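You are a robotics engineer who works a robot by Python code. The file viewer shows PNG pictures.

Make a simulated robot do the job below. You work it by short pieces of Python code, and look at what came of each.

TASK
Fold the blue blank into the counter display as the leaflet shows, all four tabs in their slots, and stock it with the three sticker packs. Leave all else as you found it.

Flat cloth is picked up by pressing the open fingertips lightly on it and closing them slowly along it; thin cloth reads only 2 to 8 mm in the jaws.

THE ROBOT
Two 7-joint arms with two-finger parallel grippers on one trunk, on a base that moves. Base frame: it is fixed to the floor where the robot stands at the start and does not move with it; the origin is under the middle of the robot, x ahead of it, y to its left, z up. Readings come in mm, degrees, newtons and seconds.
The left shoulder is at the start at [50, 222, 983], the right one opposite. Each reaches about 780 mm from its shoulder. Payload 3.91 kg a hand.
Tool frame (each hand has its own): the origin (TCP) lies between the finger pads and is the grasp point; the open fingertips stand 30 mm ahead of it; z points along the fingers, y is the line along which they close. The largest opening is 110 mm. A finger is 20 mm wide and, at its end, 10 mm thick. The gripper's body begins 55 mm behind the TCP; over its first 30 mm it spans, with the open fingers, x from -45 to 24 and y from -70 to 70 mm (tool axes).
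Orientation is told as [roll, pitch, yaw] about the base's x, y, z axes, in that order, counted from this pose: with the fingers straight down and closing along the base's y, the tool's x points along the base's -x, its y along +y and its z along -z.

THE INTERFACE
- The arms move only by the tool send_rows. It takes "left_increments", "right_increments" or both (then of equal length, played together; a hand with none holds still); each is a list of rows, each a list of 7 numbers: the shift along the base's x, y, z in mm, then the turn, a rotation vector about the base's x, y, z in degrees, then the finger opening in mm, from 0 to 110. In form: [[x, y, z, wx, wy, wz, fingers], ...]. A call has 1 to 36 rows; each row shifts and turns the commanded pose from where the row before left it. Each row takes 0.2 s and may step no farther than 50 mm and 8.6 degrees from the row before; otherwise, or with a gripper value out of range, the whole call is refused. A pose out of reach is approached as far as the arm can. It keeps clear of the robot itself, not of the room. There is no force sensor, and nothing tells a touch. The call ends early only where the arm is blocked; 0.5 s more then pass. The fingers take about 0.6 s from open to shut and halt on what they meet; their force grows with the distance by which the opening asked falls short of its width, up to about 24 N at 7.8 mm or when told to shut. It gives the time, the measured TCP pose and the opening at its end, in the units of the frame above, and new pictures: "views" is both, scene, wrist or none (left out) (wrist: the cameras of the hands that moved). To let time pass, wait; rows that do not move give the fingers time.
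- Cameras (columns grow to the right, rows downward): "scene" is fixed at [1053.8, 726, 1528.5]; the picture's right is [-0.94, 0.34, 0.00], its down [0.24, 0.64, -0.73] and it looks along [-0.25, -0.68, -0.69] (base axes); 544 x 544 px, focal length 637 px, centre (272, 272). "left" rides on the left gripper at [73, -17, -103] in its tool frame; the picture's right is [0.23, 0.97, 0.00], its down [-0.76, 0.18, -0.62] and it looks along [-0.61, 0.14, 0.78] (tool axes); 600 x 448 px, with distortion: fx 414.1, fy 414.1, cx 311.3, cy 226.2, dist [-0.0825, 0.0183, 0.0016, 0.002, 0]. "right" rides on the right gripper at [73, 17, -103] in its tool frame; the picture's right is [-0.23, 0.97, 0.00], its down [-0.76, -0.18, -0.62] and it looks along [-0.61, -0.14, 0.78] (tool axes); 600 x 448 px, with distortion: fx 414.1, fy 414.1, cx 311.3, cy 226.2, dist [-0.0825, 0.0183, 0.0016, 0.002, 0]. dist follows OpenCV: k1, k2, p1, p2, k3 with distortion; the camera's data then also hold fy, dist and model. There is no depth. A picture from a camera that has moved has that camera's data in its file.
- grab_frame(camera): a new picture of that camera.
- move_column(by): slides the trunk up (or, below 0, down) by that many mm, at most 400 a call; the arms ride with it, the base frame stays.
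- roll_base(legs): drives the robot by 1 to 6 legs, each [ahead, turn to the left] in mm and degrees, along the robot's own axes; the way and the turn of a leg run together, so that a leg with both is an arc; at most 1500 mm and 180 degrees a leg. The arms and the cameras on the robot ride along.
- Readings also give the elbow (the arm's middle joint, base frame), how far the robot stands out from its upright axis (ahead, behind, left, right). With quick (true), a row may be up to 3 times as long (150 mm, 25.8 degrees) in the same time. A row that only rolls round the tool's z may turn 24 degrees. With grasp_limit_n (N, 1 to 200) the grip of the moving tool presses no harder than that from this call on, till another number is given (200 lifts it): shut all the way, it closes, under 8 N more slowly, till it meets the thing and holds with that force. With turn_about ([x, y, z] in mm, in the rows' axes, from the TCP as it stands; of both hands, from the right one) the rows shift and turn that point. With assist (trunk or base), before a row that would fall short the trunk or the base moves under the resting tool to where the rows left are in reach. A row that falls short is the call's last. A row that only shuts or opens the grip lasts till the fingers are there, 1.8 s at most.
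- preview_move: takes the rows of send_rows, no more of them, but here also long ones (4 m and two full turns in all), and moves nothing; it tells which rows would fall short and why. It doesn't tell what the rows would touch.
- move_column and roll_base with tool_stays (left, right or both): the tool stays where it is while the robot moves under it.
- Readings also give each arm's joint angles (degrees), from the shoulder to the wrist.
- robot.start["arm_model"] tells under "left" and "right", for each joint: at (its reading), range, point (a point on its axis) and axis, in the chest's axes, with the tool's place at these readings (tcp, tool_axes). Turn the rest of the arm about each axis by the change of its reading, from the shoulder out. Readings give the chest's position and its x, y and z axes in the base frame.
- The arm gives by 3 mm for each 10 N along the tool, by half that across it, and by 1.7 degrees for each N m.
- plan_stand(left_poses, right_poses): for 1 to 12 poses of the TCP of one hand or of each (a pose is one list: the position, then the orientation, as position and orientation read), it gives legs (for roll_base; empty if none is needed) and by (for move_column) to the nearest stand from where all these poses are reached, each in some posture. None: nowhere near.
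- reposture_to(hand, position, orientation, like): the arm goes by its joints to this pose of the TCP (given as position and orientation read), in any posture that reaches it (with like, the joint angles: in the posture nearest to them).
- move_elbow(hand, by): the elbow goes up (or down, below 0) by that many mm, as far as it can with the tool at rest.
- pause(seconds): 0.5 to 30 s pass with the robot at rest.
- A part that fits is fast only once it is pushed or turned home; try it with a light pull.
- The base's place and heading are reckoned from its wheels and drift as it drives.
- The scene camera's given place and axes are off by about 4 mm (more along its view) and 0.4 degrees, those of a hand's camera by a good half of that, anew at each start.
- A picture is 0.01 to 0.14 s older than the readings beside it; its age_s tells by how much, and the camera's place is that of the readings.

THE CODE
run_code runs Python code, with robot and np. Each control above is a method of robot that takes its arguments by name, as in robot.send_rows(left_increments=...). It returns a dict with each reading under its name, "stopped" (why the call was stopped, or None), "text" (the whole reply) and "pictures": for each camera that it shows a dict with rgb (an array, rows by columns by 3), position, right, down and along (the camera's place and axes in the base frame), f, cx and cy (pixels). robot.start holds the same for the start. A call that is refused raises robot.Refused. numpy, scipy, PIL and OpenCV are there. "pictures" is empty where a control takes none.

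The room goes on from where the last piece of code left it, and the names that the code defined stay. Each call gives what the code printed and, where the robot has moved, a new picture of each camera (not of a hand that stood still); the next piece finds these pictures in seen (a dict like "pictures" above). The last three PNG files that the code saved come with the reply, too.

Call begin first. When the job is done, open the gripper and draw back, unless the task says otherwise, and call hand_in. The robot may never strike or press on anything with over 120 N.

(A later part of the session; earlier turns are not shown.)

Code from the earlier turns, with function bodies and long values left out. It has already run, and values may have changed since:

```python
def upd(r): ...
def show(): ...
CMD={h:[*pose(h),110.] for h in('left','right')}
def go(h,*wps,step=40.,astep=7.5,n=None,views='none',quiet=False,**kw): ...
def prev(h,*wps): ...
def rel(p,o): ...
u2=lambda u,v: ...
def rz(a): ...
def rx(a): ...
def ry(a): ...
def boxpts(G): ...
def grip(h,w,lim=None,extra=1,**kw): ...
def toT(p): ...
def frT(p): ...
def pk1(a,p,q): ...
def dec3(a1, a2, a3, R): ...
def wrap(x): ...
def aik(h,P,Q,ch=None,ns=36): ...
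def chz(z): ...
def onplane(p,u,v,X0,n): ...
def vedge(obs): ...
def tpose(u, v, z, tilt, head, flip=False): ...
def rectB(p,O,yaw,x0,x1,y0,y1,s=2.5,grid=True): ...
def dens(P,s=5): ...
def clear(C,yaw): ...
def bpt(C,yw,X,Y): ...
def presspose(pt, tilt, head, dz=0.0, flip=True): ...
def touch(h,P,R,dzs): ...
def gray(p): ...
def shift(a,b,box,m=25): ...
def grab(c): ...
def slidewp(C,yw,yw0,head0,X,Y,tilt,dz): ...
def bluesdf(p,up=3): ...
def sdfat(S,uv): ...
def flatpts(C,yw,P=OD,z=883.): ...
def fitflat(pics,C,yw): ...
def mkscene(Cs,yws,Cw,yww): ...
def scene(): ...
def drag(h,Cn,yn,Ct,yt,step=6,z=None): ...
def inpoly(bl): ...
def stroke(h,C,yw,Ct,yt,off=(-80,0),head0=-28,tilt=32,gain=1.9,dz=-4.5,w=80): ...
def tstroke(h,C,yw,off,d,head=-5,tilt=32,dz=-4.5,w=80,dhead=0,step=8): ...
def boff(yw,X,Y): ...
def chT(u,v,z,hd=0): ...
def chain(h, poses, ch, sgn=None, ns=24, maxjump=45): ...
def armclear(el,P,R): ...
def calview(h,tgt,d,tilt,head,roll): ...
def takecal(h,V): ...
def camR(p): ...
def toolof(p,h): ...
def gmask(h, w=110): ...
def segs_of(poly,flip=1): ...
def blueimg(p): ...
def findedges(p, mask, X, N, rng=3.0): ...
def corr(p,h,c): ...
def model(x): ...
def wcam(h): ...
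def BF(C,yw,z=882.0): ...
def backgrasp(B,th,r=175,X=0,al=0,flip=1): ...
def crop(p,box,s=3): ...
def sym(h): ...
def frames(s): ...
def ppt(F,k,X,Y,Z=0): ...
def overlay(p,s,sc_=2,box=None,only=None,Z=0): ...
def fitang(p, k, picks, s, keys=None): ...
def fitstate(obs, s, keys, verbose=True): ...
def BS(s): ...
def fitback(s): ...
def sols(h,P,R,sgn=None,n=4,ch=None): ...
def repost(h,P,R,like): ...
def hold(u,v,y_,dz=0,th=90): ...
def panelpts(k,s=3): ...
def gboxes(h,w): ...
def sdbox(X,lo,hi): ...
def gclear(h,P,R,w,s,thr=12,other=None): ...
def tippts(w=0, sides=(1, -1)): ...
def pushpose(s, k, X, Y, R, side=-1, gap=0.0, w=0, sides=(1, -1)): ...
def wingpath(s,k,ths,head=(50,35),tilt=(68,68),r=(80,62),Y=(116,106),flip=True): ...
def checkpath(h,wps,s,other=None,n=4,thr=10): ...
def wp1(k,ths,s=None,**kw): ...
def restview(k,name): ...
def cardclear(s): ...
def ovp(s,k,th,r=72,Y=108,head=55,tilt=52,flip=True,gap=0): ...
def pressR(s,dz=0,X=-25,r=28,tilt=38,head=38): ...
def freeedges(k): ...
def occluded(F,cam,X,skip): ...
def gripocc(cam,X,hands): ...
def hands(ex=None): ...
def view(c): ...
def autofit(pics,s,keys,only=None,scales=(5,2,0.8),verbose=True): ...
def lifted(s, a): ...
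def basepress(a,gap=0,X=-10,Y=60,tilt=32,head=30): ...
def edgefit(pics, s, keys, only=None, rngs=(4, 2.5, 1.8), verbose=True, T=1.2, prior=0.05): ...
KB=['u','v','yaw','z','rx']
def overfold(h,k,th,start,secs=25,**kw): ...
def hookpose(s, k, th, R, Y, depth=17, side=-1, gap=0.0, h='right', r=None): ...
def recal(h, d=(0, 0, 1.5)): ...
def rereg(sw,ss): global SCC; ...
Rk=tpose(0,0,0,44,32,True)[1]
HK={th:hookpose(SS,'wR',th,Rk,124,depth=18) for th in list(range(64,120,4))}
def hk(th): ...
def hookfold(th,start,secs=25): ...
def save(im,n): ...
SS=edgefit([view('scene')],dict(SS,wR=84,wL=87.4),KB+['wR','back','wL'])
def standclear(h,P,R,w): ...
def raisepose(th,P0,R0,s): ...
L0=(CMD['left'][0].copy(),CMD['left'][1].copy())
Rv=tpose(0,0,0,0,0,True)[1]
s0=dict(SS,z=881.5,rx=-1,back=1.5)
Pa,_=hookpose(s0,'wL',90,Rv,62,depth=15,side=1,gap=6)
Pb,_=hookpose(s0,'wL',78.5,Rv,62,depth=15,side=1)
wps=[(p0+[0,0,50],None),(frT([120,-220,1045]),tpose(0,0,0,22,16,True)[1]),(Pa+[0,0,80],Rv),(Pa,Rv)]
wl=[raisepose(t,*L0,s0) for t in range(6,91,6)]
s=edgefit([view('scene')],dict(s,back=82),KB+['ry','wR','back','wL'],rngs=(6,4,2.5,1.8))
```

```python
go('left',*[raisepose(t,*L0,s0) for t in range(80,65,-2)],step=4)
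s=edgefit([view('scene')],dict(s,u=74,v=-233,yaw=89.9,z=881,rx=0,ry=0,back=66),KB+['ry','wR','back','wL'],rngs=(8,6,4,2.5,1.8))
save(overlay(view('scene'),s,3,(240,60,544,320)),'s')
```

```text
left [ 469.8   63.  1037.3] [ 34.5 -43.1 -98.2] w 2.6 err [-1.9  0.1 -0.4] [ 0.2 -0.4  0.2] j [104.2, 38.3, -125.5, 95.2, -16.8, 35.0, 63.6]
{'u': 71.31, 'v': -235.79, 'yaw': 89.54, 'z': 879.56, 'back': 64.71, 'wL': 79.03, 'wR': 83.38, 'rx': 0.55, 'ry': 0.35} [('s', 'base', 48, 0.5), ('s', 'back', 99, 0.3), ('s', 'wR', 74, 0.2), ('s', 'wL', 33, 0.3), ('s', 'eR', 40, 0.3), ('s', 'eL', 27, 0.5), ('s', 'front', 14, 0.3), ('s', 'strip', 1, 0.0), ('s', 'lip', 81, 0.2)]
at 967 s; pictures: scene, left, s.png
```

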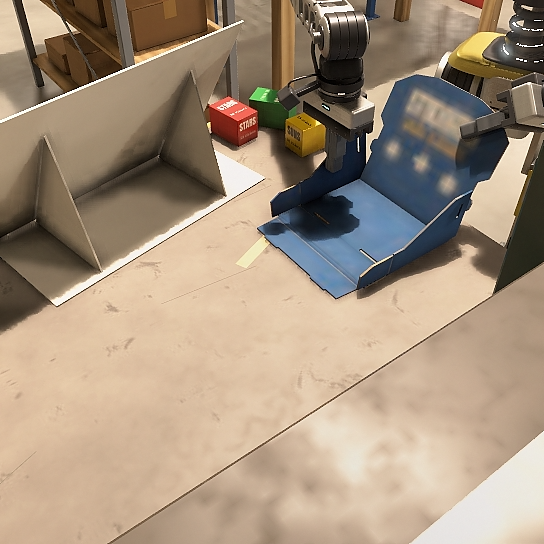

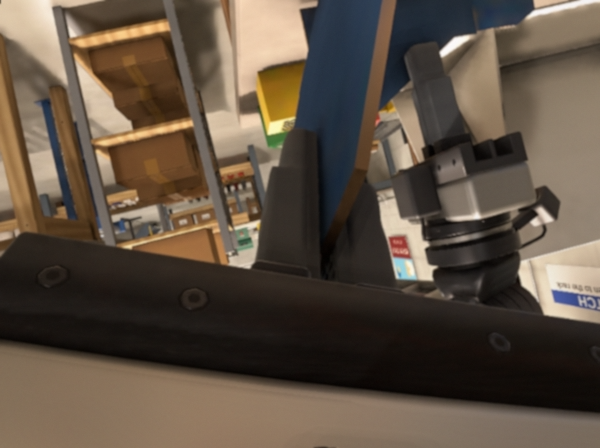

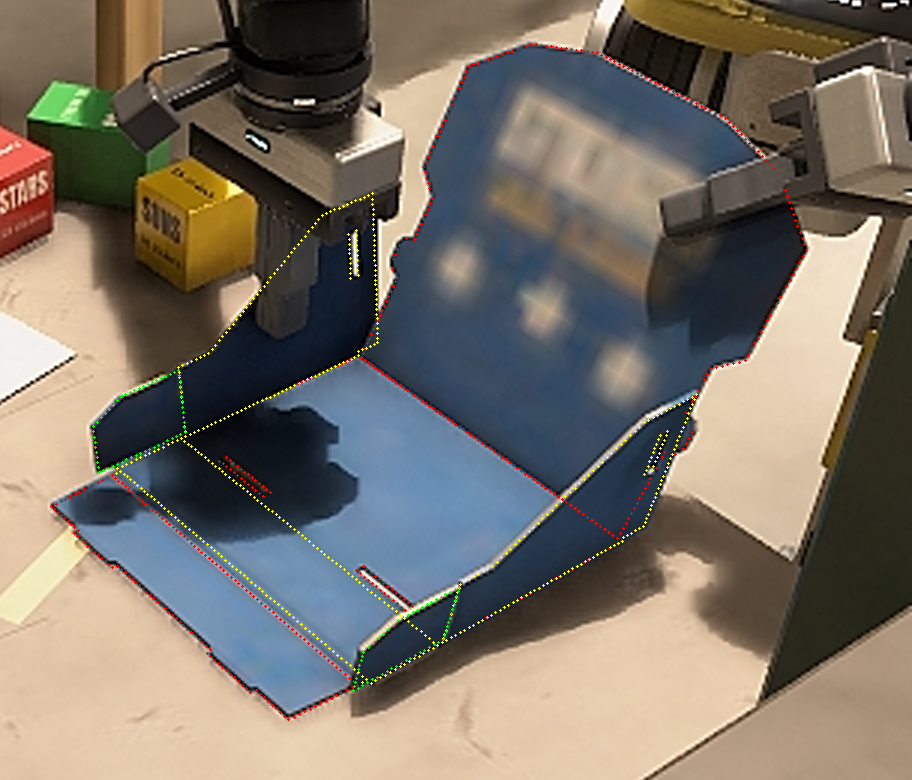

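```python
SS=dict(s,z=881.,ry=0,rx=0)
go('right',(Pa,Rv),step=5);go('right',(Pa+[0,0,45],Rv),step=20)
s=edgefit([view('scene')],dict(SS,wL=87),KB+['wR','back','wL'],rngs=(6,4,2.5,1.8))
for tilt,head in((0,0),(15,30),(25,30),(25,60)):
    R=tpose(0,0,0,tilt,head,True)[1]
    for th in(86,60):
        P,_=hookpose(SS,'wR',th,R,60,depth=17,side=1)
        print(tilt,head,th,toT(P).round(),gclear('right',P,R,0,dict(SS,wR=th),15,('left',*CMD['left'][:2],3)),sols('right',P,R,-1,n=1))
```

```text
right [645.8 -36.8 963.9] [  -0.1   -0.1 -163.3] w 0.1 err [ 0.5 -0.2  0.1] [0.1 0.1 0.1] j [69.5, 21.8, -69.4, 69.2, 67.8, -94.3, -115.8]
right [ 645.1  -36.1 1008.5] [  -0.2    0.  -163.3] w 0.1 err [-0.2  0.5 -0.3] [0.2 0.1 0.1] j [73.4, 22.5, -68.3, 71.4, 70.5, -98.6, -114.4]
{'u': 72.3, 'v': -234.67, 'yaw': 89.47, 'z': 880.12, 'back': 64.91, 'wL': 79.44, 'wR': 83.13, 'rx': 0.28, 'ry': 0} [('s', 'base', 48, 0.6), ('s', 'back', 100, 0.4), ('s', 'wR', 74, 0.2), ('s', 'wL', 70, 0.4), ('s', 'eR', 39, 0.4), ('s', 'eL', 28, 0.6), ('s', 'front', 14, 0.4), ('s', 'lip', 80, 0.2)]
0 0 86 [ 133. -141.  959.] {'tip+:wR': 9.9, 'tip-:wR': -0.1, 'fin+:wR': 12.8, 'fin-:wR': 3.9} []
0 0 60 [ 133. -122.  950.] {'tip+:wR': 8.6, 'tip-:wR': -0.0, 'fin-:wR': 9.1} []
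15 30 86 [ 130. -148.  958.] {'tip+:wR': 8.1, 'tip-:wR': -0.1, 'fin-:wR': 5.6, 'body:o_body': 13.2, 'wrist:o_body': -0.5} [([78, -5, -87, 40, 70, -72, -141], 18, [-42.0, -429.0, 1176.0])]
15 30 60 [ 130. -127.  950.] {'tip+:wR': 7.0, 'tip-:wR': -0.1, 'fin-:wR': 13.3, 'body:o_body': 21.2, 'wrist:o_body': -3.8} [([77, -14, -85, 25, 69, -70, -147], 9, [-68.0, -392.0, 1175.0])]
25 30 86 [ 128. -151.  958.] {'tip+:wR': 8.6, 'tip-:wR': -0.0, 'fin-:wR': 6.8, 'body:wR': 12.4, 'body:o_fin+': 14.3, 'body:o_body': 15.0, 'wrist:o_fin+': 16.8, 'wrist:o_body': 1.2} [([78, 2, -91, 57, 61, -66, -127], 25, [-25.0, -464.0, 1172.0])]
25 30 60 [ 128. -128.  949.] {'tip+:wR': 7.3, 'tip-:wR': -0.1, 'fin-:wR': 14.2, 'wrist:o_fin+': 14.4, 'wrist:o_body': -9.5} [([77, -4, -90, 48, 61, -64, -131], 19, [-40.0, -436.0, 1166.0])]
25 60 86 [ 130. -155.  958.] {'tip+:wR': 4.8, 'tip-:wR': -0.0, 'fin-:wR': 10.6, 'body:o_tip+': 16.1} [([87, 6, -108, 58, 90, -49, -164], 8, [-12.0, -482.0, 1212.0])]
25 60 60 [ 130. -132.  949.] {'tip+:wR': 4.1, 'tip-:wR': -0.1, 'body:o_tip+': 16.7, 'body:o_fin+': 15.1, 'body:o_body': 18.0} [([52, -17, -17, 49, 9, -79, 166], 6, [-109.0, -405.0, 1075.0])]
at 969 s; pictures: scene, right
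```

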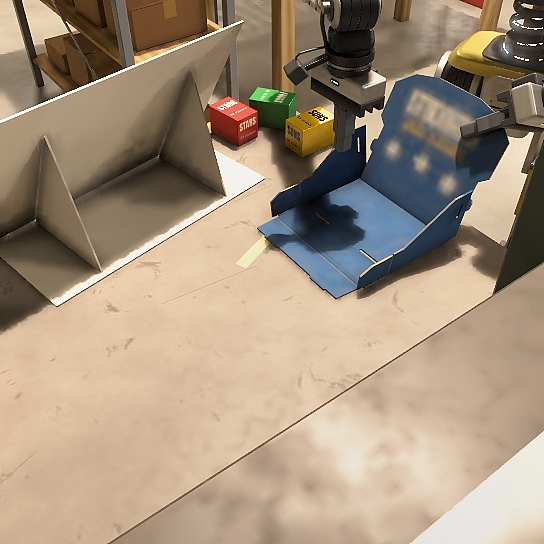

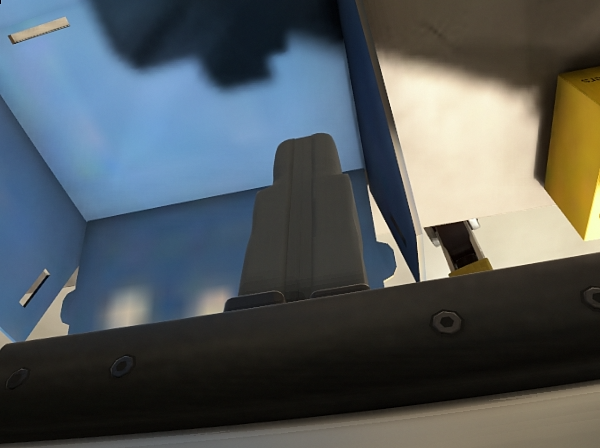

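```python
SS=dict(s,z=881.,rx=0)
Po,_=hookpose(SS,'wL',77,Rv,66,depth=17,side=-1,gap=6)
ps=[hookpose(SS,'wL',t,Rv,66,depth=17,side=-1) for t in (80,84,88,92)]
print(toT(Po),[toT(p[0]) for p in ps],standclear('right',Po+[0,0,45],Rv,0))
wps=[(np.r_[Po[:2],CMD['right'][0][2]+5],Rv),(Po,Rv)]
print(checkpath('right',wps,SS))
go('right',*wps,step=15);go('right',*ps,step=4)
s=edgefit([view('scene')],dict(SS,wL=90),KB+['wR','back','wL'],rngs=(6,4,2.5,1.8))
go('right',(Po,Rv),step=5);upd(robot.pause(seconds=1))
s=edgefit([view('scene')],dict(SS,wL=85),KB+['wR','back','wL'],rngs=(6,4,2.5,1.8))
```

```text
[ 125.8 -376.3  960.9] [array([ 125.9, -361.8,  961.6]), array([ 126. , -356.6,  962.3]), array([ 126. , -351.4,  962.6]), array([ 126. , -347.2,  962.6])] 55
{'fin-:wL': 8.1}
right [656.4 -94.8 961.9] [  -0.1   -0.1 -163.3] w 0.1 err [-1.3  0.7  1. ] [0.1 0.1 0.1] j [65.9, 33.0, -68.0, 80.5, 69.0, -94.3, -116.1]
right [649.1 -68.9 962.3] [  -0.1   -0.1 -163.3] w 0.1 err [-0.5 -1.3 -0.3] [0.1 0.1 0.1] j [67.3, 27.9, -68.5, 76.1, 68.2, -94.6, -115.3]
{'u': 71.45, 'v': -235.01, 'yaw': 89.38, 'z': 879.66, 'back': 64.94, 'wL': 89.54, 'wR': 83.13, 'rx': 0.53, 'ry': 0} [('s', 'base', 47, 0.6), ('s', 'back', 107, 0.3), ('s', 'wR', 74, 0.2), ('s', 'wL', 53, 0.3), ('s', 'eR', 38, 0.4), ('s', 'eL', 26, 0.4), ('s', 'front', 14, 0.3), ('s', 'lip', 80, 0.2)]
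right [657.9 -94.7 960.6] [  -0.2   -0.1 -163.3] w 0.1 err [ 0.2  0.8 -0.3] [0.2 0.2 0.1] j [65.7, 32.9, -67.7, 80.6, 68.7, -94.4, -116.0]
{'u': 72.7, 'v': -234.48, 'yaw': 89.48, 'z': 880.25, 'back': 64.8, 'wL': 87.11, 'wR': 83.15, 'rx': 0.22, 'ry': 0} [('s', 'base', 46, 0.6), ('s', 'back', 128, 0.3), ('s', 'wR', 74, 0.2), ('s', 'wL', 87, 0.5), ('s', 'eR', 39, 0.4), ('s', 'eL', 27, 0.4), ('s', 'front', 14, 0.4), ('s', 'lip', 82, 0.2)]
at 976 s; pictures: scene, right
```

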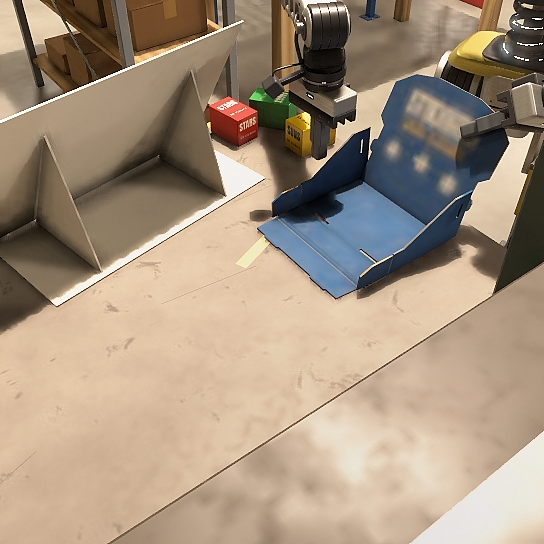

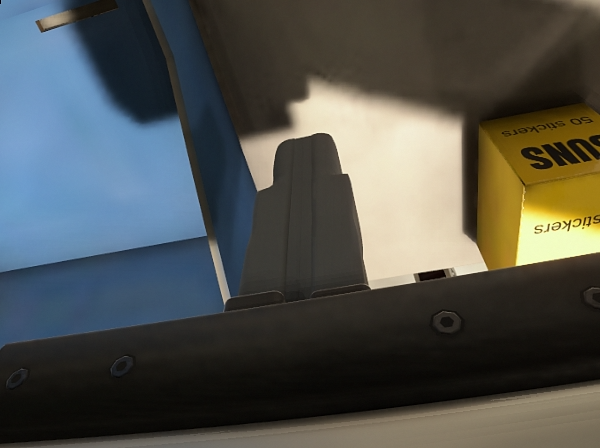

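```python
print({k:toT(v[0]).round(1).tolist() for k,v in HK.items()})
go('right',(Po+[0,0,85],Rv),step=20)
wl=[raisepose(t,*L0,s0) for t in range(63,-1,-3)]
prev('left',*wl)
```

```text
{64: [59.6, -69.6, 976.3], 68: [59.6, -75.7, 979.0], 72: [59.6, -81.9, 981.3], 76: [59.6, -88.3, 983.1], 80: [59.6, -94.8, 984.5], 84: [59.6, -101.4, 985.4], 88: [59.6, -108.0, 985.9], 92: [59.7, -114.6, 985.9], 96: [59.7, -121.2, 985.4], 100: [59.8, -127.8, 984.5], 104: [59.9, -134.3, 983.1], 108: [60.0, -140.7, 981.3], 112: [60.1, -146.9, 979.0], 116: [60.2, -153.0, 976.3]}
right [ 657.7  -97.5 1047.1] [  -0.2    0.  -163.3] w 0.1 err [ 0.  -2.   1.2] [0.2 0.1 0.1] j [73.4, 33.3, -63.6, 83.1, 73.8, -104.5, -114.4]
every row is in reach
at 978 s; pictures: scene, right
```

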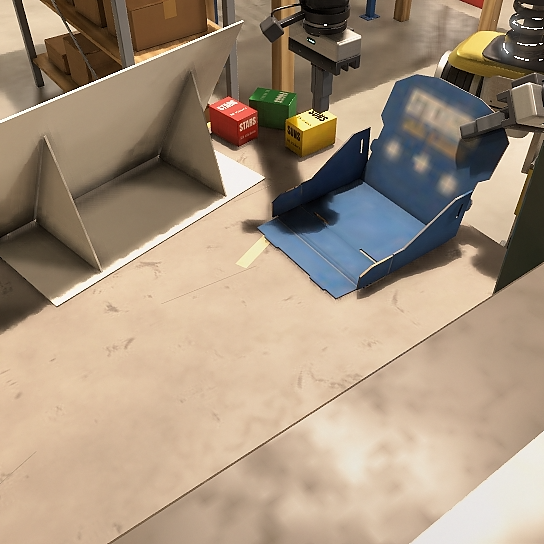

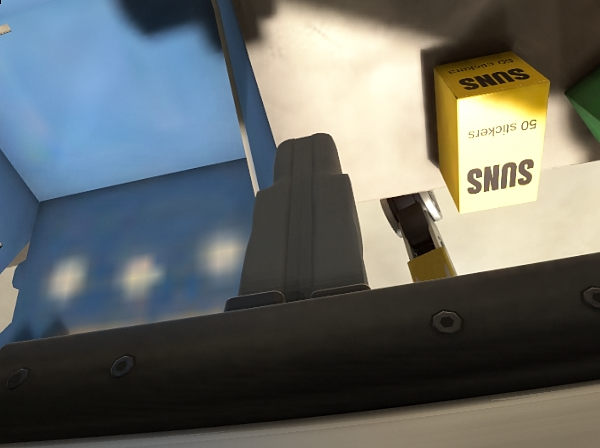

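```python
go('left',*wl[:11],step=6);upd(robot.pause(seconds=3))
s=edgefit([view('scene')],dict(SS,wL=87,back=33),KB+['wR','back','wL'],rngs=(6,4,2.5,1.8))
go('left',*wl[11:],step=5);upd(robot.pause(seconds=8))
s=edgefit([view('scene')],dict(SS,wL=87,back=3,rx=-2),KB+['wR','back','wL'],rngs=(8,6,4,2.5,1.8))
save(overlay(view('scene'),s,3,(240,60,544,320)),'s')
```

```text
left [401.   42.6 974.3] [  66.8  -24.1 -116.8] w 2.6 err [-0.2  0.9 -0.5] [0.1 0.  0.1] j [64.5, 59.6, -98.7, 113.1, -23.7, 13.9, 18.6]
{'u': 73.78, 'v': -232.55, 'yaw': 89.52, 'z': 882.89, 'back': 37.03, 'wL': 87.53, 'wR': 83.51, 'rx': -3.8, 'ry': 0} [('s', 'base', 25, 0.2), ('s', 'back', 158, 0.3), ('s', 'wR', 62, 0.1), ('s', 'wL', 92, 0.3), ('s', 'eR', 41, 0.3), ('s', 'eL', 28, 0.3), ('s', 'front', 14, 0.1), ('s', 'lip', 80, 0.2)]
left [373.9  35.7 882.1] [  90.6    0.5 -122.1] w 2.6 err [-1.   2.   0.1] [ 0.1 -0.7 -0.2] j [10.3, 44.6, -52.4, 90.8, -14.8, 39.3, -43.9]
{'u': 74.32, 'v': -231.87, 'yaw': 89.44, 'z': 886.83, 'back': 3.41, 'wL': 89.73, 'wR': 83.94, 'rx': -4.35, 'ry': 0} [('s', 'base', 12, 0.5), ('s', 'back', 155, 0.3), ('s', 'wR', 25, 0.4), ('s', 'wL', 34, 0.8)]
at 998 s; pictures: scene, left, s.png
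```

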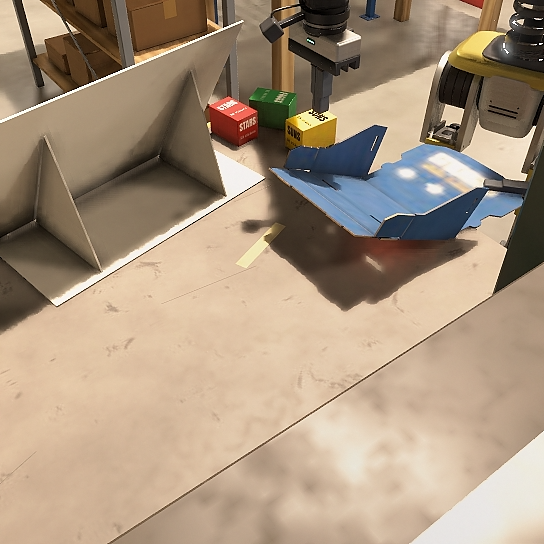

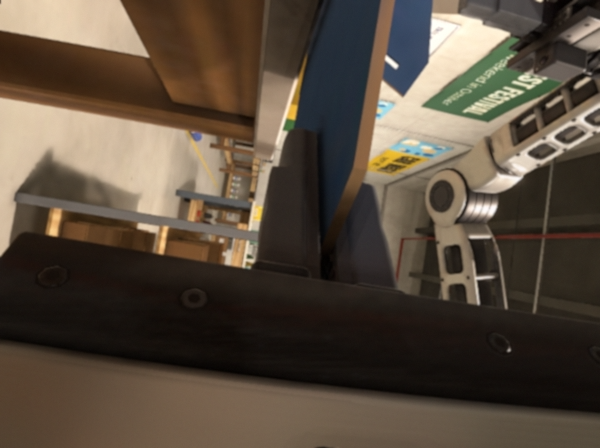

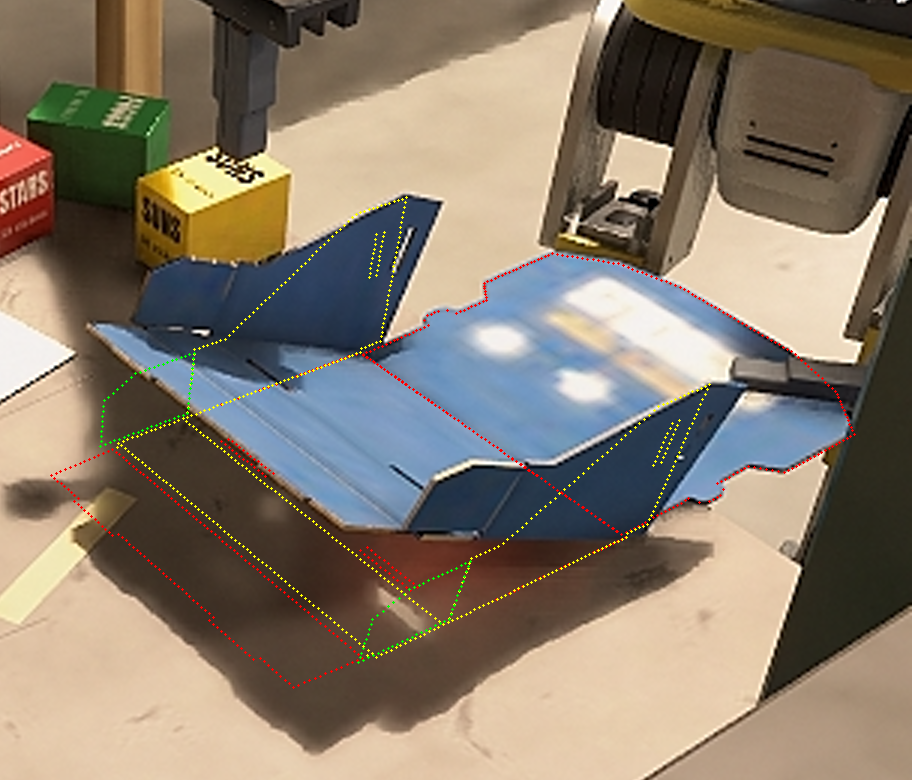

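```python
Rp=tpose(0,0,0,15,20,True)[1]
sL=dict(SS,u=73,v=-232,yaw=89.5,z=882,rx=0,back=0,wL=87.3,wR=83.5)
Pp,_=pushpose(sL,'base',-10,45,Rp,side=1,gap=0.5)
print(toT(Pp))
go('right',(Pp+[0,0,125],Rp),(Pp+[0,0,55],Rp),step=25)
go('right',(Pp+[0,0,6],Rp),step=4);go('right',(Pp,Rp),step=2)
upd(robot.pause(seconds=25))
s=edgefit([view('scene')],sL,KB+['wR','back','wL'],rngs=(6,4,2.5,1.8))
go('right',(Pp+[0,0,40],Rp),step=4);upd(robot.pause(seconds=1))
s=edgefit([view('scene')],dict(sL,rx=-2,back=2),KB+['wR','back','wL'],rngs=(8,6,4,2.5,1.8))
save(overlay(view('scene'),s,3,(240,60,544,320)),'s')
```

```text
[ 146.7 -243.4  914.6]
right [640.6  37.4 969.8] [   0.2   15.1 -143.5] w 0.1 err [ 0.9 -0.5  0.2] [-0.1 -0.2 -0.2] j [72.3, 14.2, -74.7, 66.5, 58.2, -83.3, -128.7]
right [638.2  37.6 920.1] [   0.2   15.1 -143.5] w 0.1 err [-1.5 -0.3 -0.5] [-0.1 -0.2 -0.2] j [68.0, 12.7, -76.4, 62.5, 55.5, -77.7, -129.3]
right [639.2  37.  914.3] [   0.1   15.2 -143.5] w 0.1 err [-0.5 -0.9 -0.3] [ 0.  -0.2 -0.1] j [67.5, 12.5, -76.6, 61.9, 55.2, -77.0, -129.5]
{'u': 72.69, 'v': -234.54, 'yaw': 89.36, 'z': 879.1, 'back': 0.86, 'wL': 88.0, 'wR': 84.03, 'rx': -0.16, 'ry': 0} [('s', 'base', 48, 0.3), ('s', 'back', 100, 0.4), ('s', 'wR', 69, 0.2), ('s', 'wL', 16, 0.2), ('s', 'eR', 39, 0.4), ('s', 'eL', 28, 0.7), ('s', 'front', 14, 0.1), ('s', 'lip', 81, 0.2)]
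right [639.6  37.9 954. ] [   0.1   15.2 -143.5] w 0.1 err [-0.1  0.  -0.6] [ 0.  -0.2 -0.1] j [70.7, 13.7, -74.8, 65.5, 57.0, -81.8, -128.9]
{'u': 72.68, 'v': -234.42, 'yaw': 89.33, 'z': 879.17, 'back': 0.86, 'wL': 86.64, 'wR': 83.94, 'rx': -0.14, 'ry': 0} [('s', 'base', 48, 0.3), ('s', 'back', 104, 0.4), ('s', 'wR', 67, 0.2), ('s', 'wL', 29, 0.3), ('s', 'eR', 40, 0.4), ('s', 'eL', 28, 0.6), ('s', 'front', 14, 0.2), ('s', 'lip', 81, 0.2)]
at 1033 s; pictures: scene, right, s.png
```

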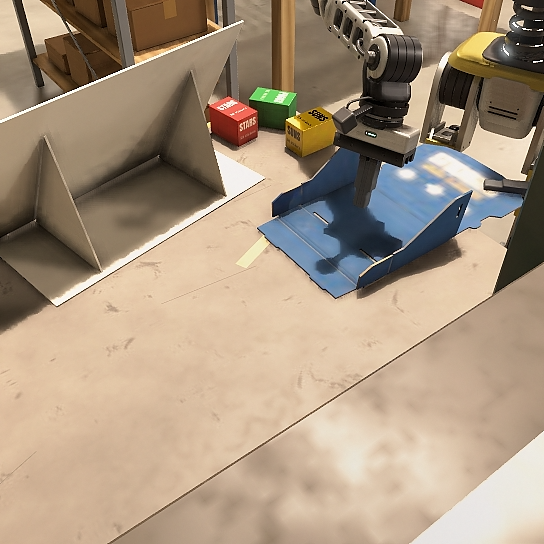

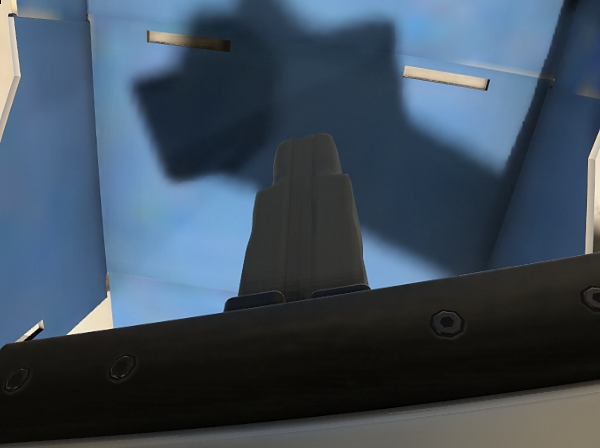

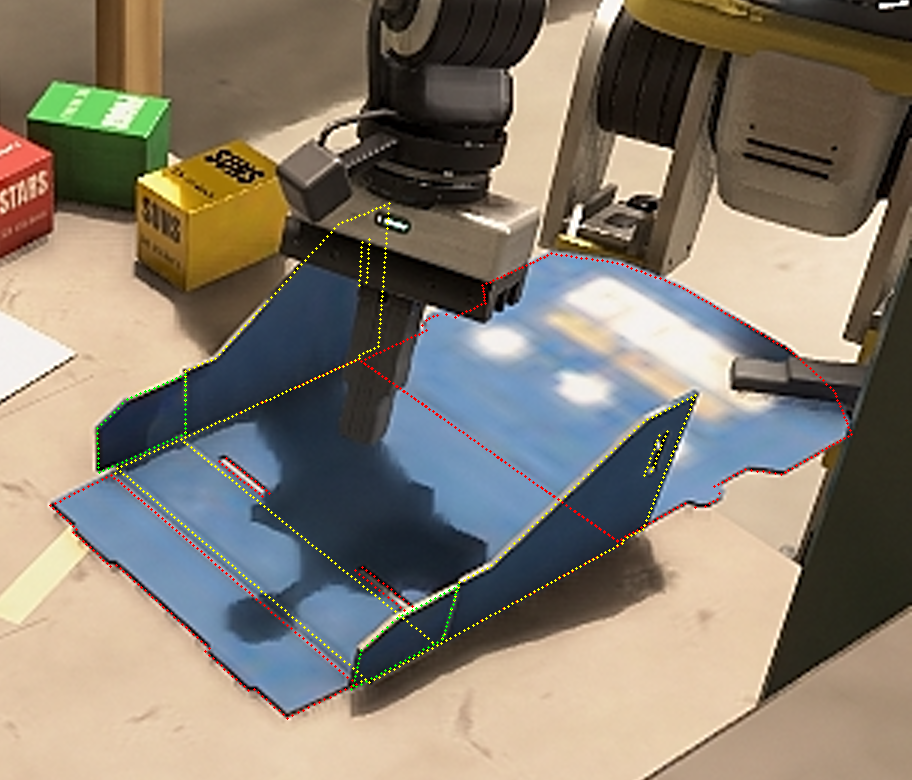

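```python
SS=dict(s,z=881.,v=-232.8,rx=0)
HK[120]=(frT([60.3,-158.9,973.2]),Rk);HK[124]=(frT([60.4,-164.6,969.6]),Rk)
wps=[(Pp+[0,0,120],Rp),(hk(70)[0]+[0,0,60],Rk),hk(70)]
print(checkpath('right',wps,SS,('left',*CMD['left'][:2],3)));prev('right',*wps)
go('right',*wps,step=25)
go('right',*[hk(t) for t in np.linspace(73,120,16)],step=4)
a=edgefit([view('scene'),view('right')],dict(SS,wR=114),KB+['wR','back'],rngs=(8,6,4,2.5,1.8))
```

```text
{}
every row is in reach
right [508.2 168.5 980.9] [   0.   44. -131.] w 0.1 err [-1.  -2.2  0.7] [-0.   0.   0.4] j [70.8, -4.0, -86.8, 69.8, 29.2, -69.6, -108.8]
right [532.   94.4 978.4] [   0.2   44.1 -131. ] w 0.1 err [-0.8  0.3  5.2] [-0.  -0.2  0.3] j [69.2, 11.5, -87.4, 90.3, 27.4, -73.5, -105.5]
{'u': 72.64, 'v': -234.95, 'yaw': 89.24, 'z': 878.79, 'back': 1.03, 'wL': 86.64, 'wR': 112.97, 'rx': -0.23, 'ry': 0} [('s', 'base', 36, 0.2), ('s', 'back', 139, 0.3), ('s', 'wR', 32, 0.7), ('s', 'wL', 96, 0.3), ('s', 'eR', 38, 0.7), ('s', 'eL', 28, 0.7), ('s', 'front', 15, 0.3), ('s', 'strip', 1, 0.1), ('s', 'lip', 81, 0.2), ('r', 'base', 26, 1.1), ('r', 'wR', 30, 0.4)]
at 1043 s; pictures: scene, right
```

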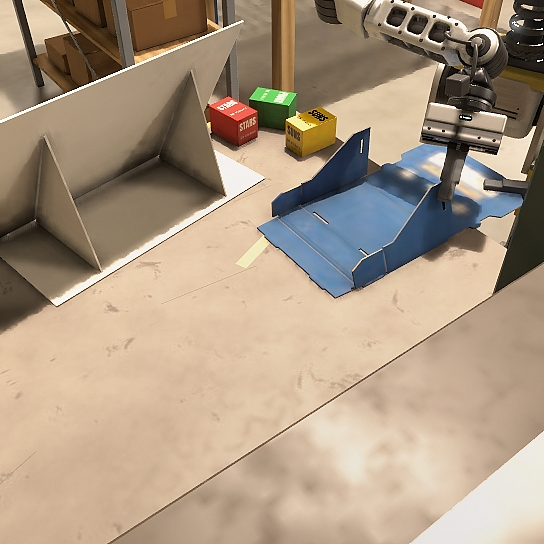

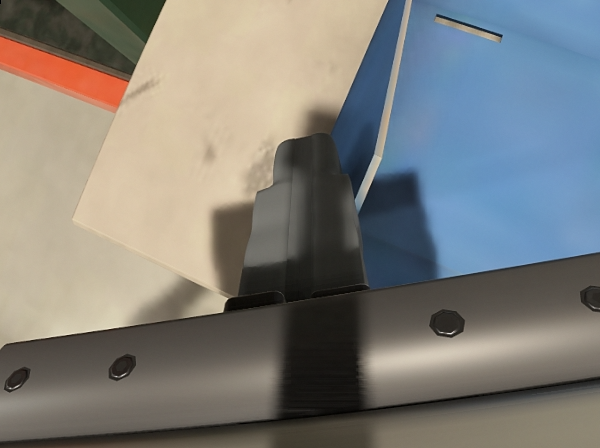

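```python
go('right',(CMD['right'][0]+[0,0,4.5],None),step=3)
a=edgefit([view('scene'),view('right')],dict(SS,wR=113),KB+['wR','back'],rngs=(6,4,2.5,1.8))
upd(robot.pause(seconds=27))
go('right',*[(hk(t)[0]+[0,0,3],Rk) for t in np.linspace(117,76,10)],step=6,quiet=True);upd(robot.pause(seconds=0.6))
s=edgefit([view('scene')],dict(SS,wR=86),KB+['wR','back','wL'],rngs=(6,4,2.5,1.8))
```

```text
right [531.2  94.4 977.9] [   0.2   44.  -130.9] w 0.1 err [-1.6  0.3  0.2] [-0.1 -0.1  0.4] j [69.3, 11.6, -87.4, 90.5, 27.7, -73.8, -105.5]
{'u': 71.84, 'v': -235.92, 'yaw': 89.12, 'z': 878.36, 'back': 0.9, 'wL': 86.64, 'wR': 112.68, 'rx': -0.16, 'ry': 0} [('s', 'base', 36, 0.2), ('s', 'back', 138, 0.4), ('s', 'wR', 30, 0.6), ('s', 'wL', 97, 0.3), ('s', 'eR', 37, 0.6), ('s', 'eL', 28, 0.7), ('s', 'front', 15, 0.4), ('s', 'strip', 1, 0.4), ('s', 'lip', 83, 0.2), ('r', 'base', 26, 0.6), ('r', 'wR', 31, 0.4)]
{'u': 72.48, 'v': -234.64, 'yaw': 89.15, 'z': 879.77, 'back': 1.1, 'wL': 87.13, 'wR': 86.58, 'rx': -0.11, 'ry': 0} [('s', 'base', 39, 0.3), ('s', 'back', 112, 0.2), ('s', 'wR', 68, 0.2), ('s', 'wL', 99, 0.3), ('s', 'eR', 39, 0.5), ('s', 'eL', 29, 0.7), ('s', 'front', 14, 0.1), ('s', 'lip', 81, 0.3)]
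at 1075 s; pictures: scene, right
```

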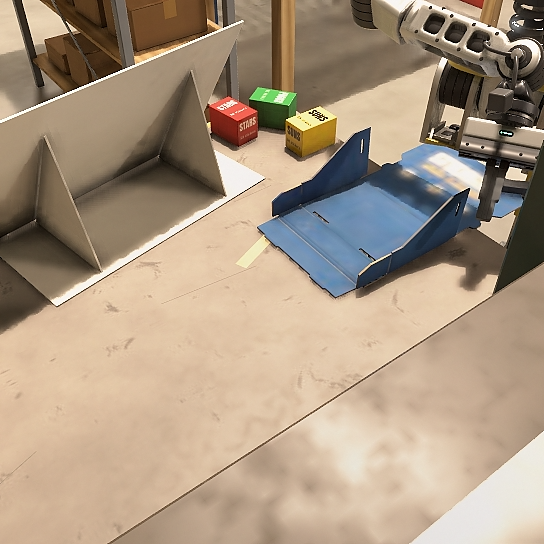

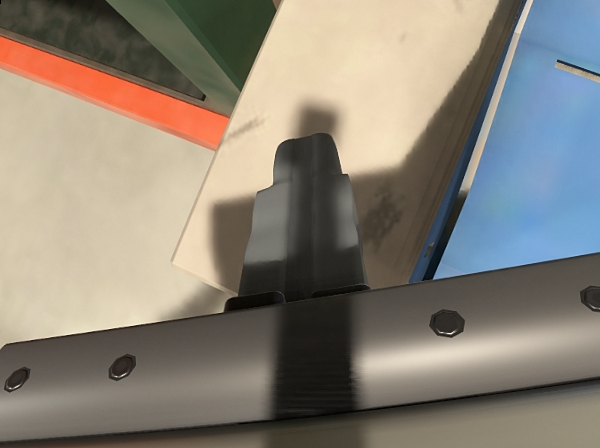

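```python
SS=dict(s,z=881.5,v=-233.2,u=73,rx=0)
Rq=tpose(0,0,0,25,30,True)[1]
Pa,_=hookpose(SS,'wR',90,Rq,66,depth=17,side=1,gap=7);Pb,_=hookpose(SS,'wR',75,Rq,66,depth=17,side=1)
wps=[(CMD['right'][0]+[0,0,55],None),(frT([100,-170,1040]),Rq),(Pa+[0,0,55],Rq),(Pa,Rq)]
print(toT(Pa),toT(Pb),checkpath('right',wps,SS))
go('right',*wps,step=25);go('right',(Pb,Rq),step=4);go('right',(Pa,Rq),step=8,quiet=True)
La,_=hookpose(SS,'wL',90,Rv,62,depth=17,side=1,gap=7);Lb,_=hookpose(SS,'wL',75,Rv,62,depth=17,side=1)
go('right',(La,Rv),step=25);go('right',(Lb,Rv),step=4);go('right',(La,Rv),(La+[0,0,70],Rv),step=12)
s=edgefit([view('scene')],dict(SS,wR=78,wL=78),KB+['wR','back','wL'],rngs=(6,4,2.5,1.8))
```

```text
[ 124.2 -159.1  962. ] [ 124.5 -137.3  959.6] {}
right [593.  112.7 960.2] [   0.2   25.1 -133.5] w 0.1 err [-1.1  0.5 -1.8] [-0.1 -0.2 -0.2] j [72.4, 4.0, -80.3, 61.5, 51.2, -72.3, -129.2]
right [588.4 133.2 958.6] [   0.2   25.  -133.4] w 0.1 err [ 0.2  0.  -1. ] [-0.1 -0.1 -0.1] j [72.9, -1.3, -80.1, 53.9, 51.5, -70.9, -131.1]
right [644.7 -33.9 958.6] [   0.1   -0.1 -163.6] w 0.1 err [ 0.2  0.4 -2.1] [-0.1  0.1 -0.2] j [69.3, 21.2, -69.9, 68.3, 67.7, -93.8, -115.6]
right [650.2 -57.2 957.8] [   0.1    0.  -163.5] w 0.1 err [-0.9  0.8 -0.7] [-0.1 -0.  -0.1] j [67.9, 25.8, -69.3, 73.2, 68.0, -94.0, -115.7]
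right [ 645.1  -35.2 1029.3] [   0.2    0.  -163.5] w 0.1 err [ 0.6 -0.9 -1.4] [-0.2 -0.1 -0.1] j [76.1, 21.9, -68.0, 71.0, 72.0, -101.1, -113.9]
{'u': 73.99, 'v': -233.16, 'yaw': 89.25, 'z': 882.58, 'back': 0.28, 'wL': 77.15, 'wR': 76.77, 'rx': -0.14, 'ry': 0} [('s', 'base', 32, 0.3), ('s', 'back', 162, 0.3), ('s', 'wR', 57, 0.2), ('s', 'wL', 88, 0.3), ('s', 'eR', 42, 0.5), ('s', 'eL', 29, 0.6), ('s', 'front', 14, 0.3), ('s', 'lip', 81, 0.2)]
at 1087 s; pictures: scene, right
```

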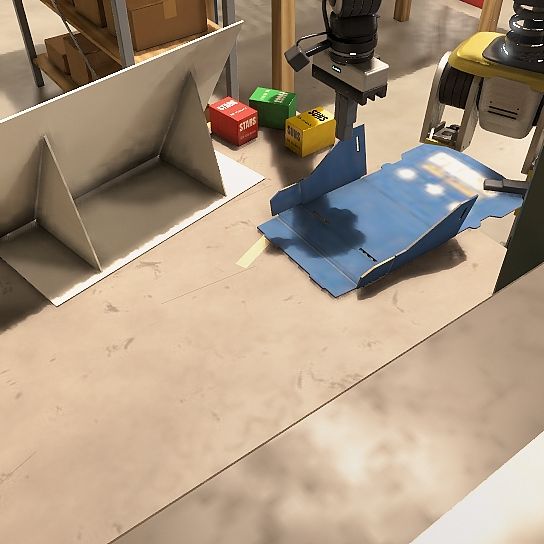

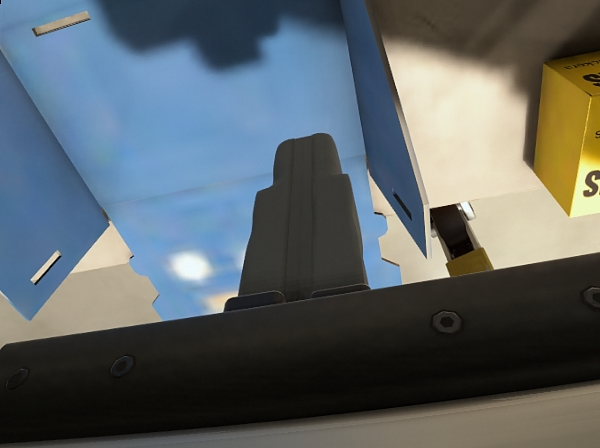

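```python
s0=dict(SS,u=73.4,v=-233.3,yaw=89.25,z=882.,rx=0,back=0,wL=77,wR=77)
L0=(CMD['left'][0].copy(),CMD['left'][1].copy())
Pw=frT([215,-300,1040]);print(standclear('right',Pw,Rv,0))
go('right',(Pw,Rv),step=25)
prev('left',*[raisepose(t,*L0,s0) for t in range(6,113,6)])
go('left',*[raisepose(t,*L0,s0) for t in range(3,70,3)],step=15)
go('left',*[raisepose(t,*L0,s0) for t in (71,73,75,77,79)],step=4)
s=edgefit([view('scene'),view('right')],dict(s0,back=79),KB+['ry','wR','back','wL'],rngs=(6,4,2.5,1.8))
```

```text
101
right [ 721.9    1.8 1039.6] [   0.1   -0.2 -163.5] w 0.1 err [ 0.5 -1.3 -0.4] [-0.2  0.2 -0.1] j [85.3, 4.1, -68.8, 25.0, 69.1, -94.5, -139.5]
left hand would fall short: row 17, 18 (row 17: the arm is stretched; short by 8.0 mm and 3.0 degrees; no clear posture reaches the last pose from here; it does with the base 100.0 mm ahead and 0.0 to the left; it does with the tool turned by [12.0, -17.0, 21.0] degrees about the base axes; with assist the robot looks for a place from which the rows are in reach)
left [ 482.7   64.3 1041.6] [ 30.2 -43.9 -95.9] w 2.6 err [ 1.7  0.4 -0.9] [-0.2 -0.3  0.1] j [104.0, 35.4, -124.4, 90.9, -17.8, 39.4, 67.6]
left [ 508.8   71.8 1050.3] [ 16.6 -46.8 -86.4] w 2.6 err [ 0.1  0.1 -0.5] [-0.1 -0.3 -0.1] j [103.7, 26.8, -124.7, 76.7, -14.4, 52.3, 74.6]
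{'u': 73.08, 'v': -236.73, 'yaw': 89.37, 'z': 879.91, 'back': 79.64, 'wL': 78.32, 'wR': 77.82, 'rx': 0.15, 'ry': 0.17} [('s', 'base', 47, 0.6), ('s', 'back', 85, 0.4), ('s', 'wR', 81, 0.3), ('s', 'wL', 77, 0.4), ('s', 'eR', 41, 0.6), ('s', 'eL', 29, 0.5), ('s', 'front', 14, 0.2), ('s', 'strip', 1, 0.3), ('s', 'lip', 81, 0.2), ('r', 'base', 52, 0.7), ('r', 'wR', 32, 0.1), ('r', 'wL', 32, 0.1), ('r', 'eR', 31, 0.3), ('r', 'eL', 12, 0.6), ('r', 'strip', 1, 1.1), ('r', 'lip', 13, 0.2)]
at 1095 s; pictures: scene, right, left
```

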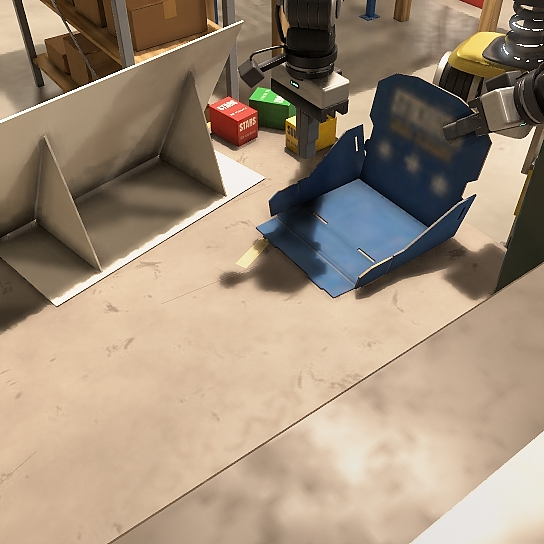

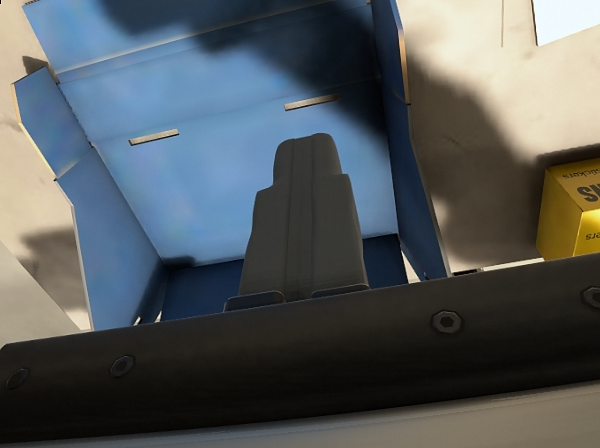

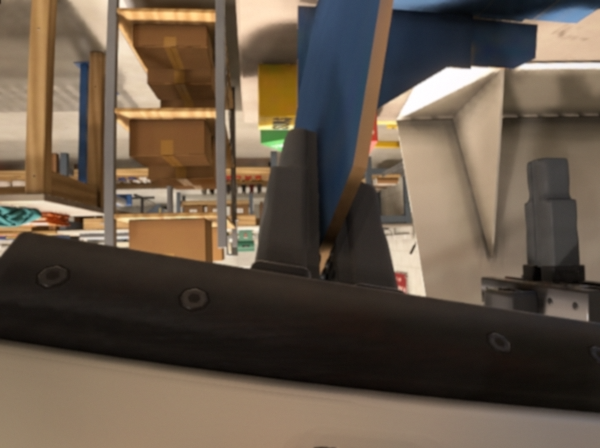

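```python
go('left',*[raisepose(t,*L0,s0) for t in (81,83,85,87,89,90)],step=4)
s=edgefit([view('scene'),view('right')],dict(s,back=90),KB+['ry','wR','back','wL'],rngs=(6,4,2.5,1.8))
SS=dict(s,z=881.5,v=s['v']+1.5,rx=0,ry=0)
Lo,_=hookpose(SS,'wL',76,Rv,62,depth=17,side=-1,gap=6)
ps=[hookpose(SS,'wL',t,Rv,62,depth=17,side=-1) for t in (80,84,88,91)]
wps=[(Lo+[0,0,70],Rv),(Lo,Rv)]
print(toT(Lo),[toT(p[0]) for p in ps],checkpath('right',wps+ps,SS,('left',*CMD['left'][:2],3)),standclear('right',Lo+[0,0,70],Rv,0))
save(crop(view('scene'),(240,60,544,320),3),'s')
```

```text
left [ 540.6   80.8 1054.4] [  0.7 -48.1 -74.6] w 2.6 err [0.3 0.1 0.5] [-0.2 -0.5  0. ] j [99.6, 15.4, -124.8, 54.8, -11.2, 69.6, 80.8]
{'u': 73.48, 'v': -237.16, 'yaw': 89.44, 'z': 880.25, 'back': 90.52, 'wL': 78.63, 'wR': 77.78, 'rx': 0.22, 'ry': 0.2} [('s', 'base', 45, 0.8), ('s', 'back', 76, 0.2), ('s', 'wR', 83, 0.3), ('s', 'wL', 67, 0.3), ('s', 'eR', 41, 0.6), ('s', 'eL', 30, 0.6), ('s', 'front', 14, 0.2), ('s', 'lip', 81, 0.2), ('r', 'base', 52, 0.7), ('r', 'wR', 33, 0.1), ('r', 'wL', 33, 0.1), ('r', 'eR', 31, 0.3), ('r', 'eL', 13, 0.4), ('r', 'strip', 1, 1.2), ('r', 'lip', 13, 0.3)]
[ 130.9 -378.1  958.8] [array([ 131. , -362.4,  959.7]), array([ 131.1, -357.4,  960.4]), array([ 131.1, -352.4,  960.7]), array([ 131.2, -349.1,  960.7])] {'fin-:wL': 3.9, 'tip-:wL': -6.2, 'tip+:wL': -4.5, 'fin+:wL': 5.1} 53
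at 1098 s; pictures: scene, left, s.png
```

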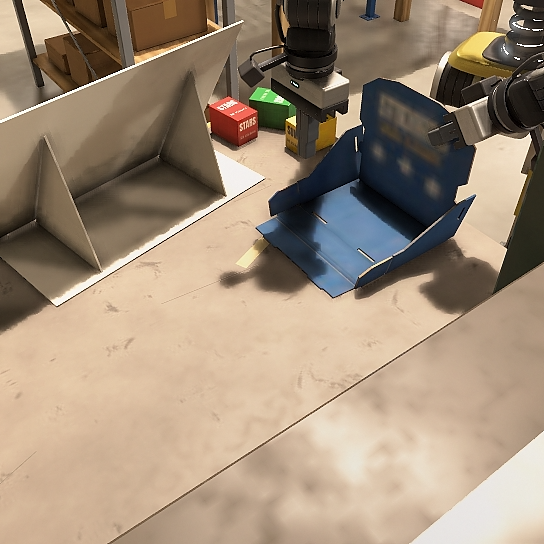

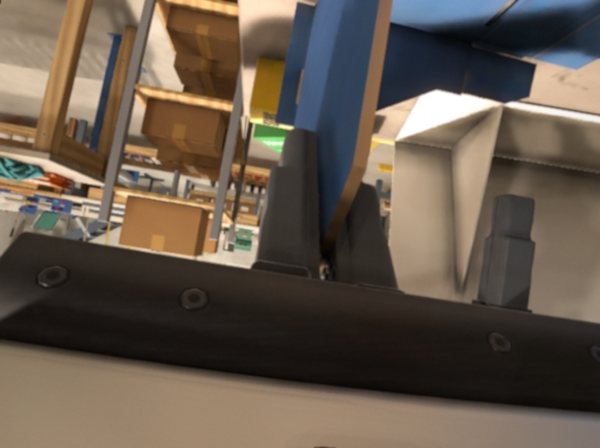

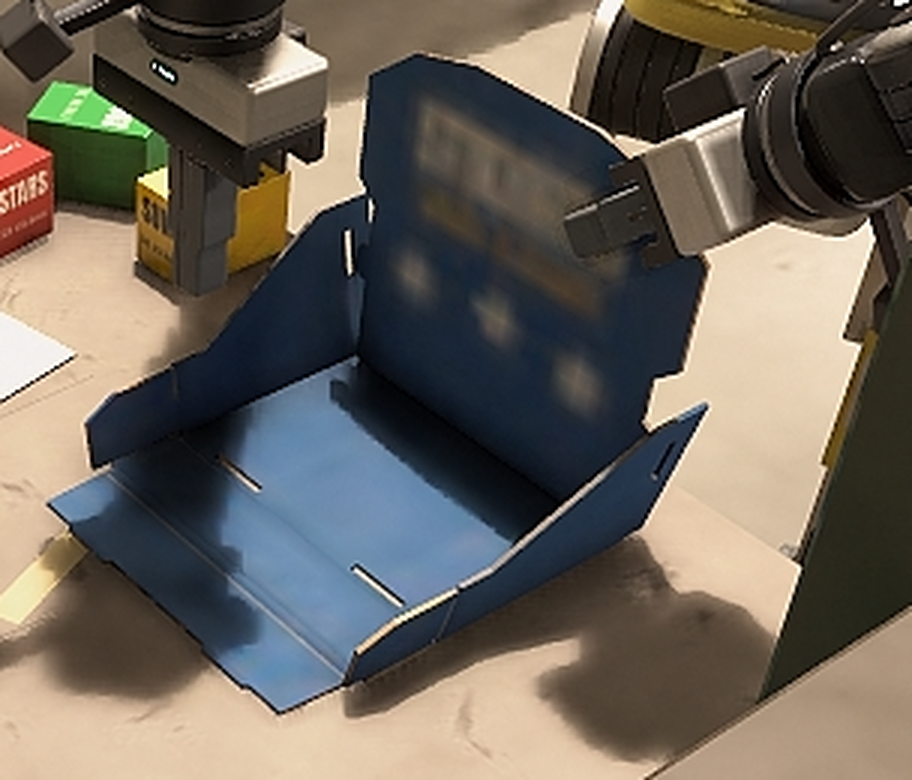

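```python
go('right',*wps,step=20);go('right',*ps,step=3)
s=edgefit([view('scene'),view('right')],dict(s,wL=88),KB+['ry','wR','back','wL'],rngs=(6,4,2.5,1.8))
save(crop(view('scene'),(240,60,544,320),3),'s');save(crop(view('left'),(200,0,500,200),3),'l')
```

```text
right [662.5 -95.9 956.8] [   0.2    0.  -163.5] w 0.1 err [-0.6 -0.1 -2. ] [-0.2 -0.1 -0.1] j [66.9, 32.9, -69.1, 79.2, 69.6, -93.8, -116.6]
right [655.6 -69.7 960.2] [   0.2    0.1 -163.5] w 0.1 err [ 0.5 -1.8 -0.5] [-0.2 -0.2 -0.1] j [68.3, 28.0, -69.5, 75.0, 68.9, -94.4, -115.8]
{'u': 74.56, 'v': -237.64, 'yaw': 89.58, 'z': 878.75, 'back': 90.13, 'wL': 91.08, 'wR': 77.42, 'rx': -0.33, 'ry': 0.08} [('s', 'base', 33, 0.3), ('s', 'back', 60, 0.2), ('s', 'wR', 83, 0.2), ('s', 'wL', 25, 0.2), ('s', 'eR', 41, 0.5), ('s', 'eL', 25, 0.6), ('s', 'front', 14, 0.2), ('s', 'lip', 79, 0.3), ('r', 'base', 17, 0.1), ('r', 'wL', 12, 0.1)]
at 1103 s; pictures: scene, right, s.png, l.png
```

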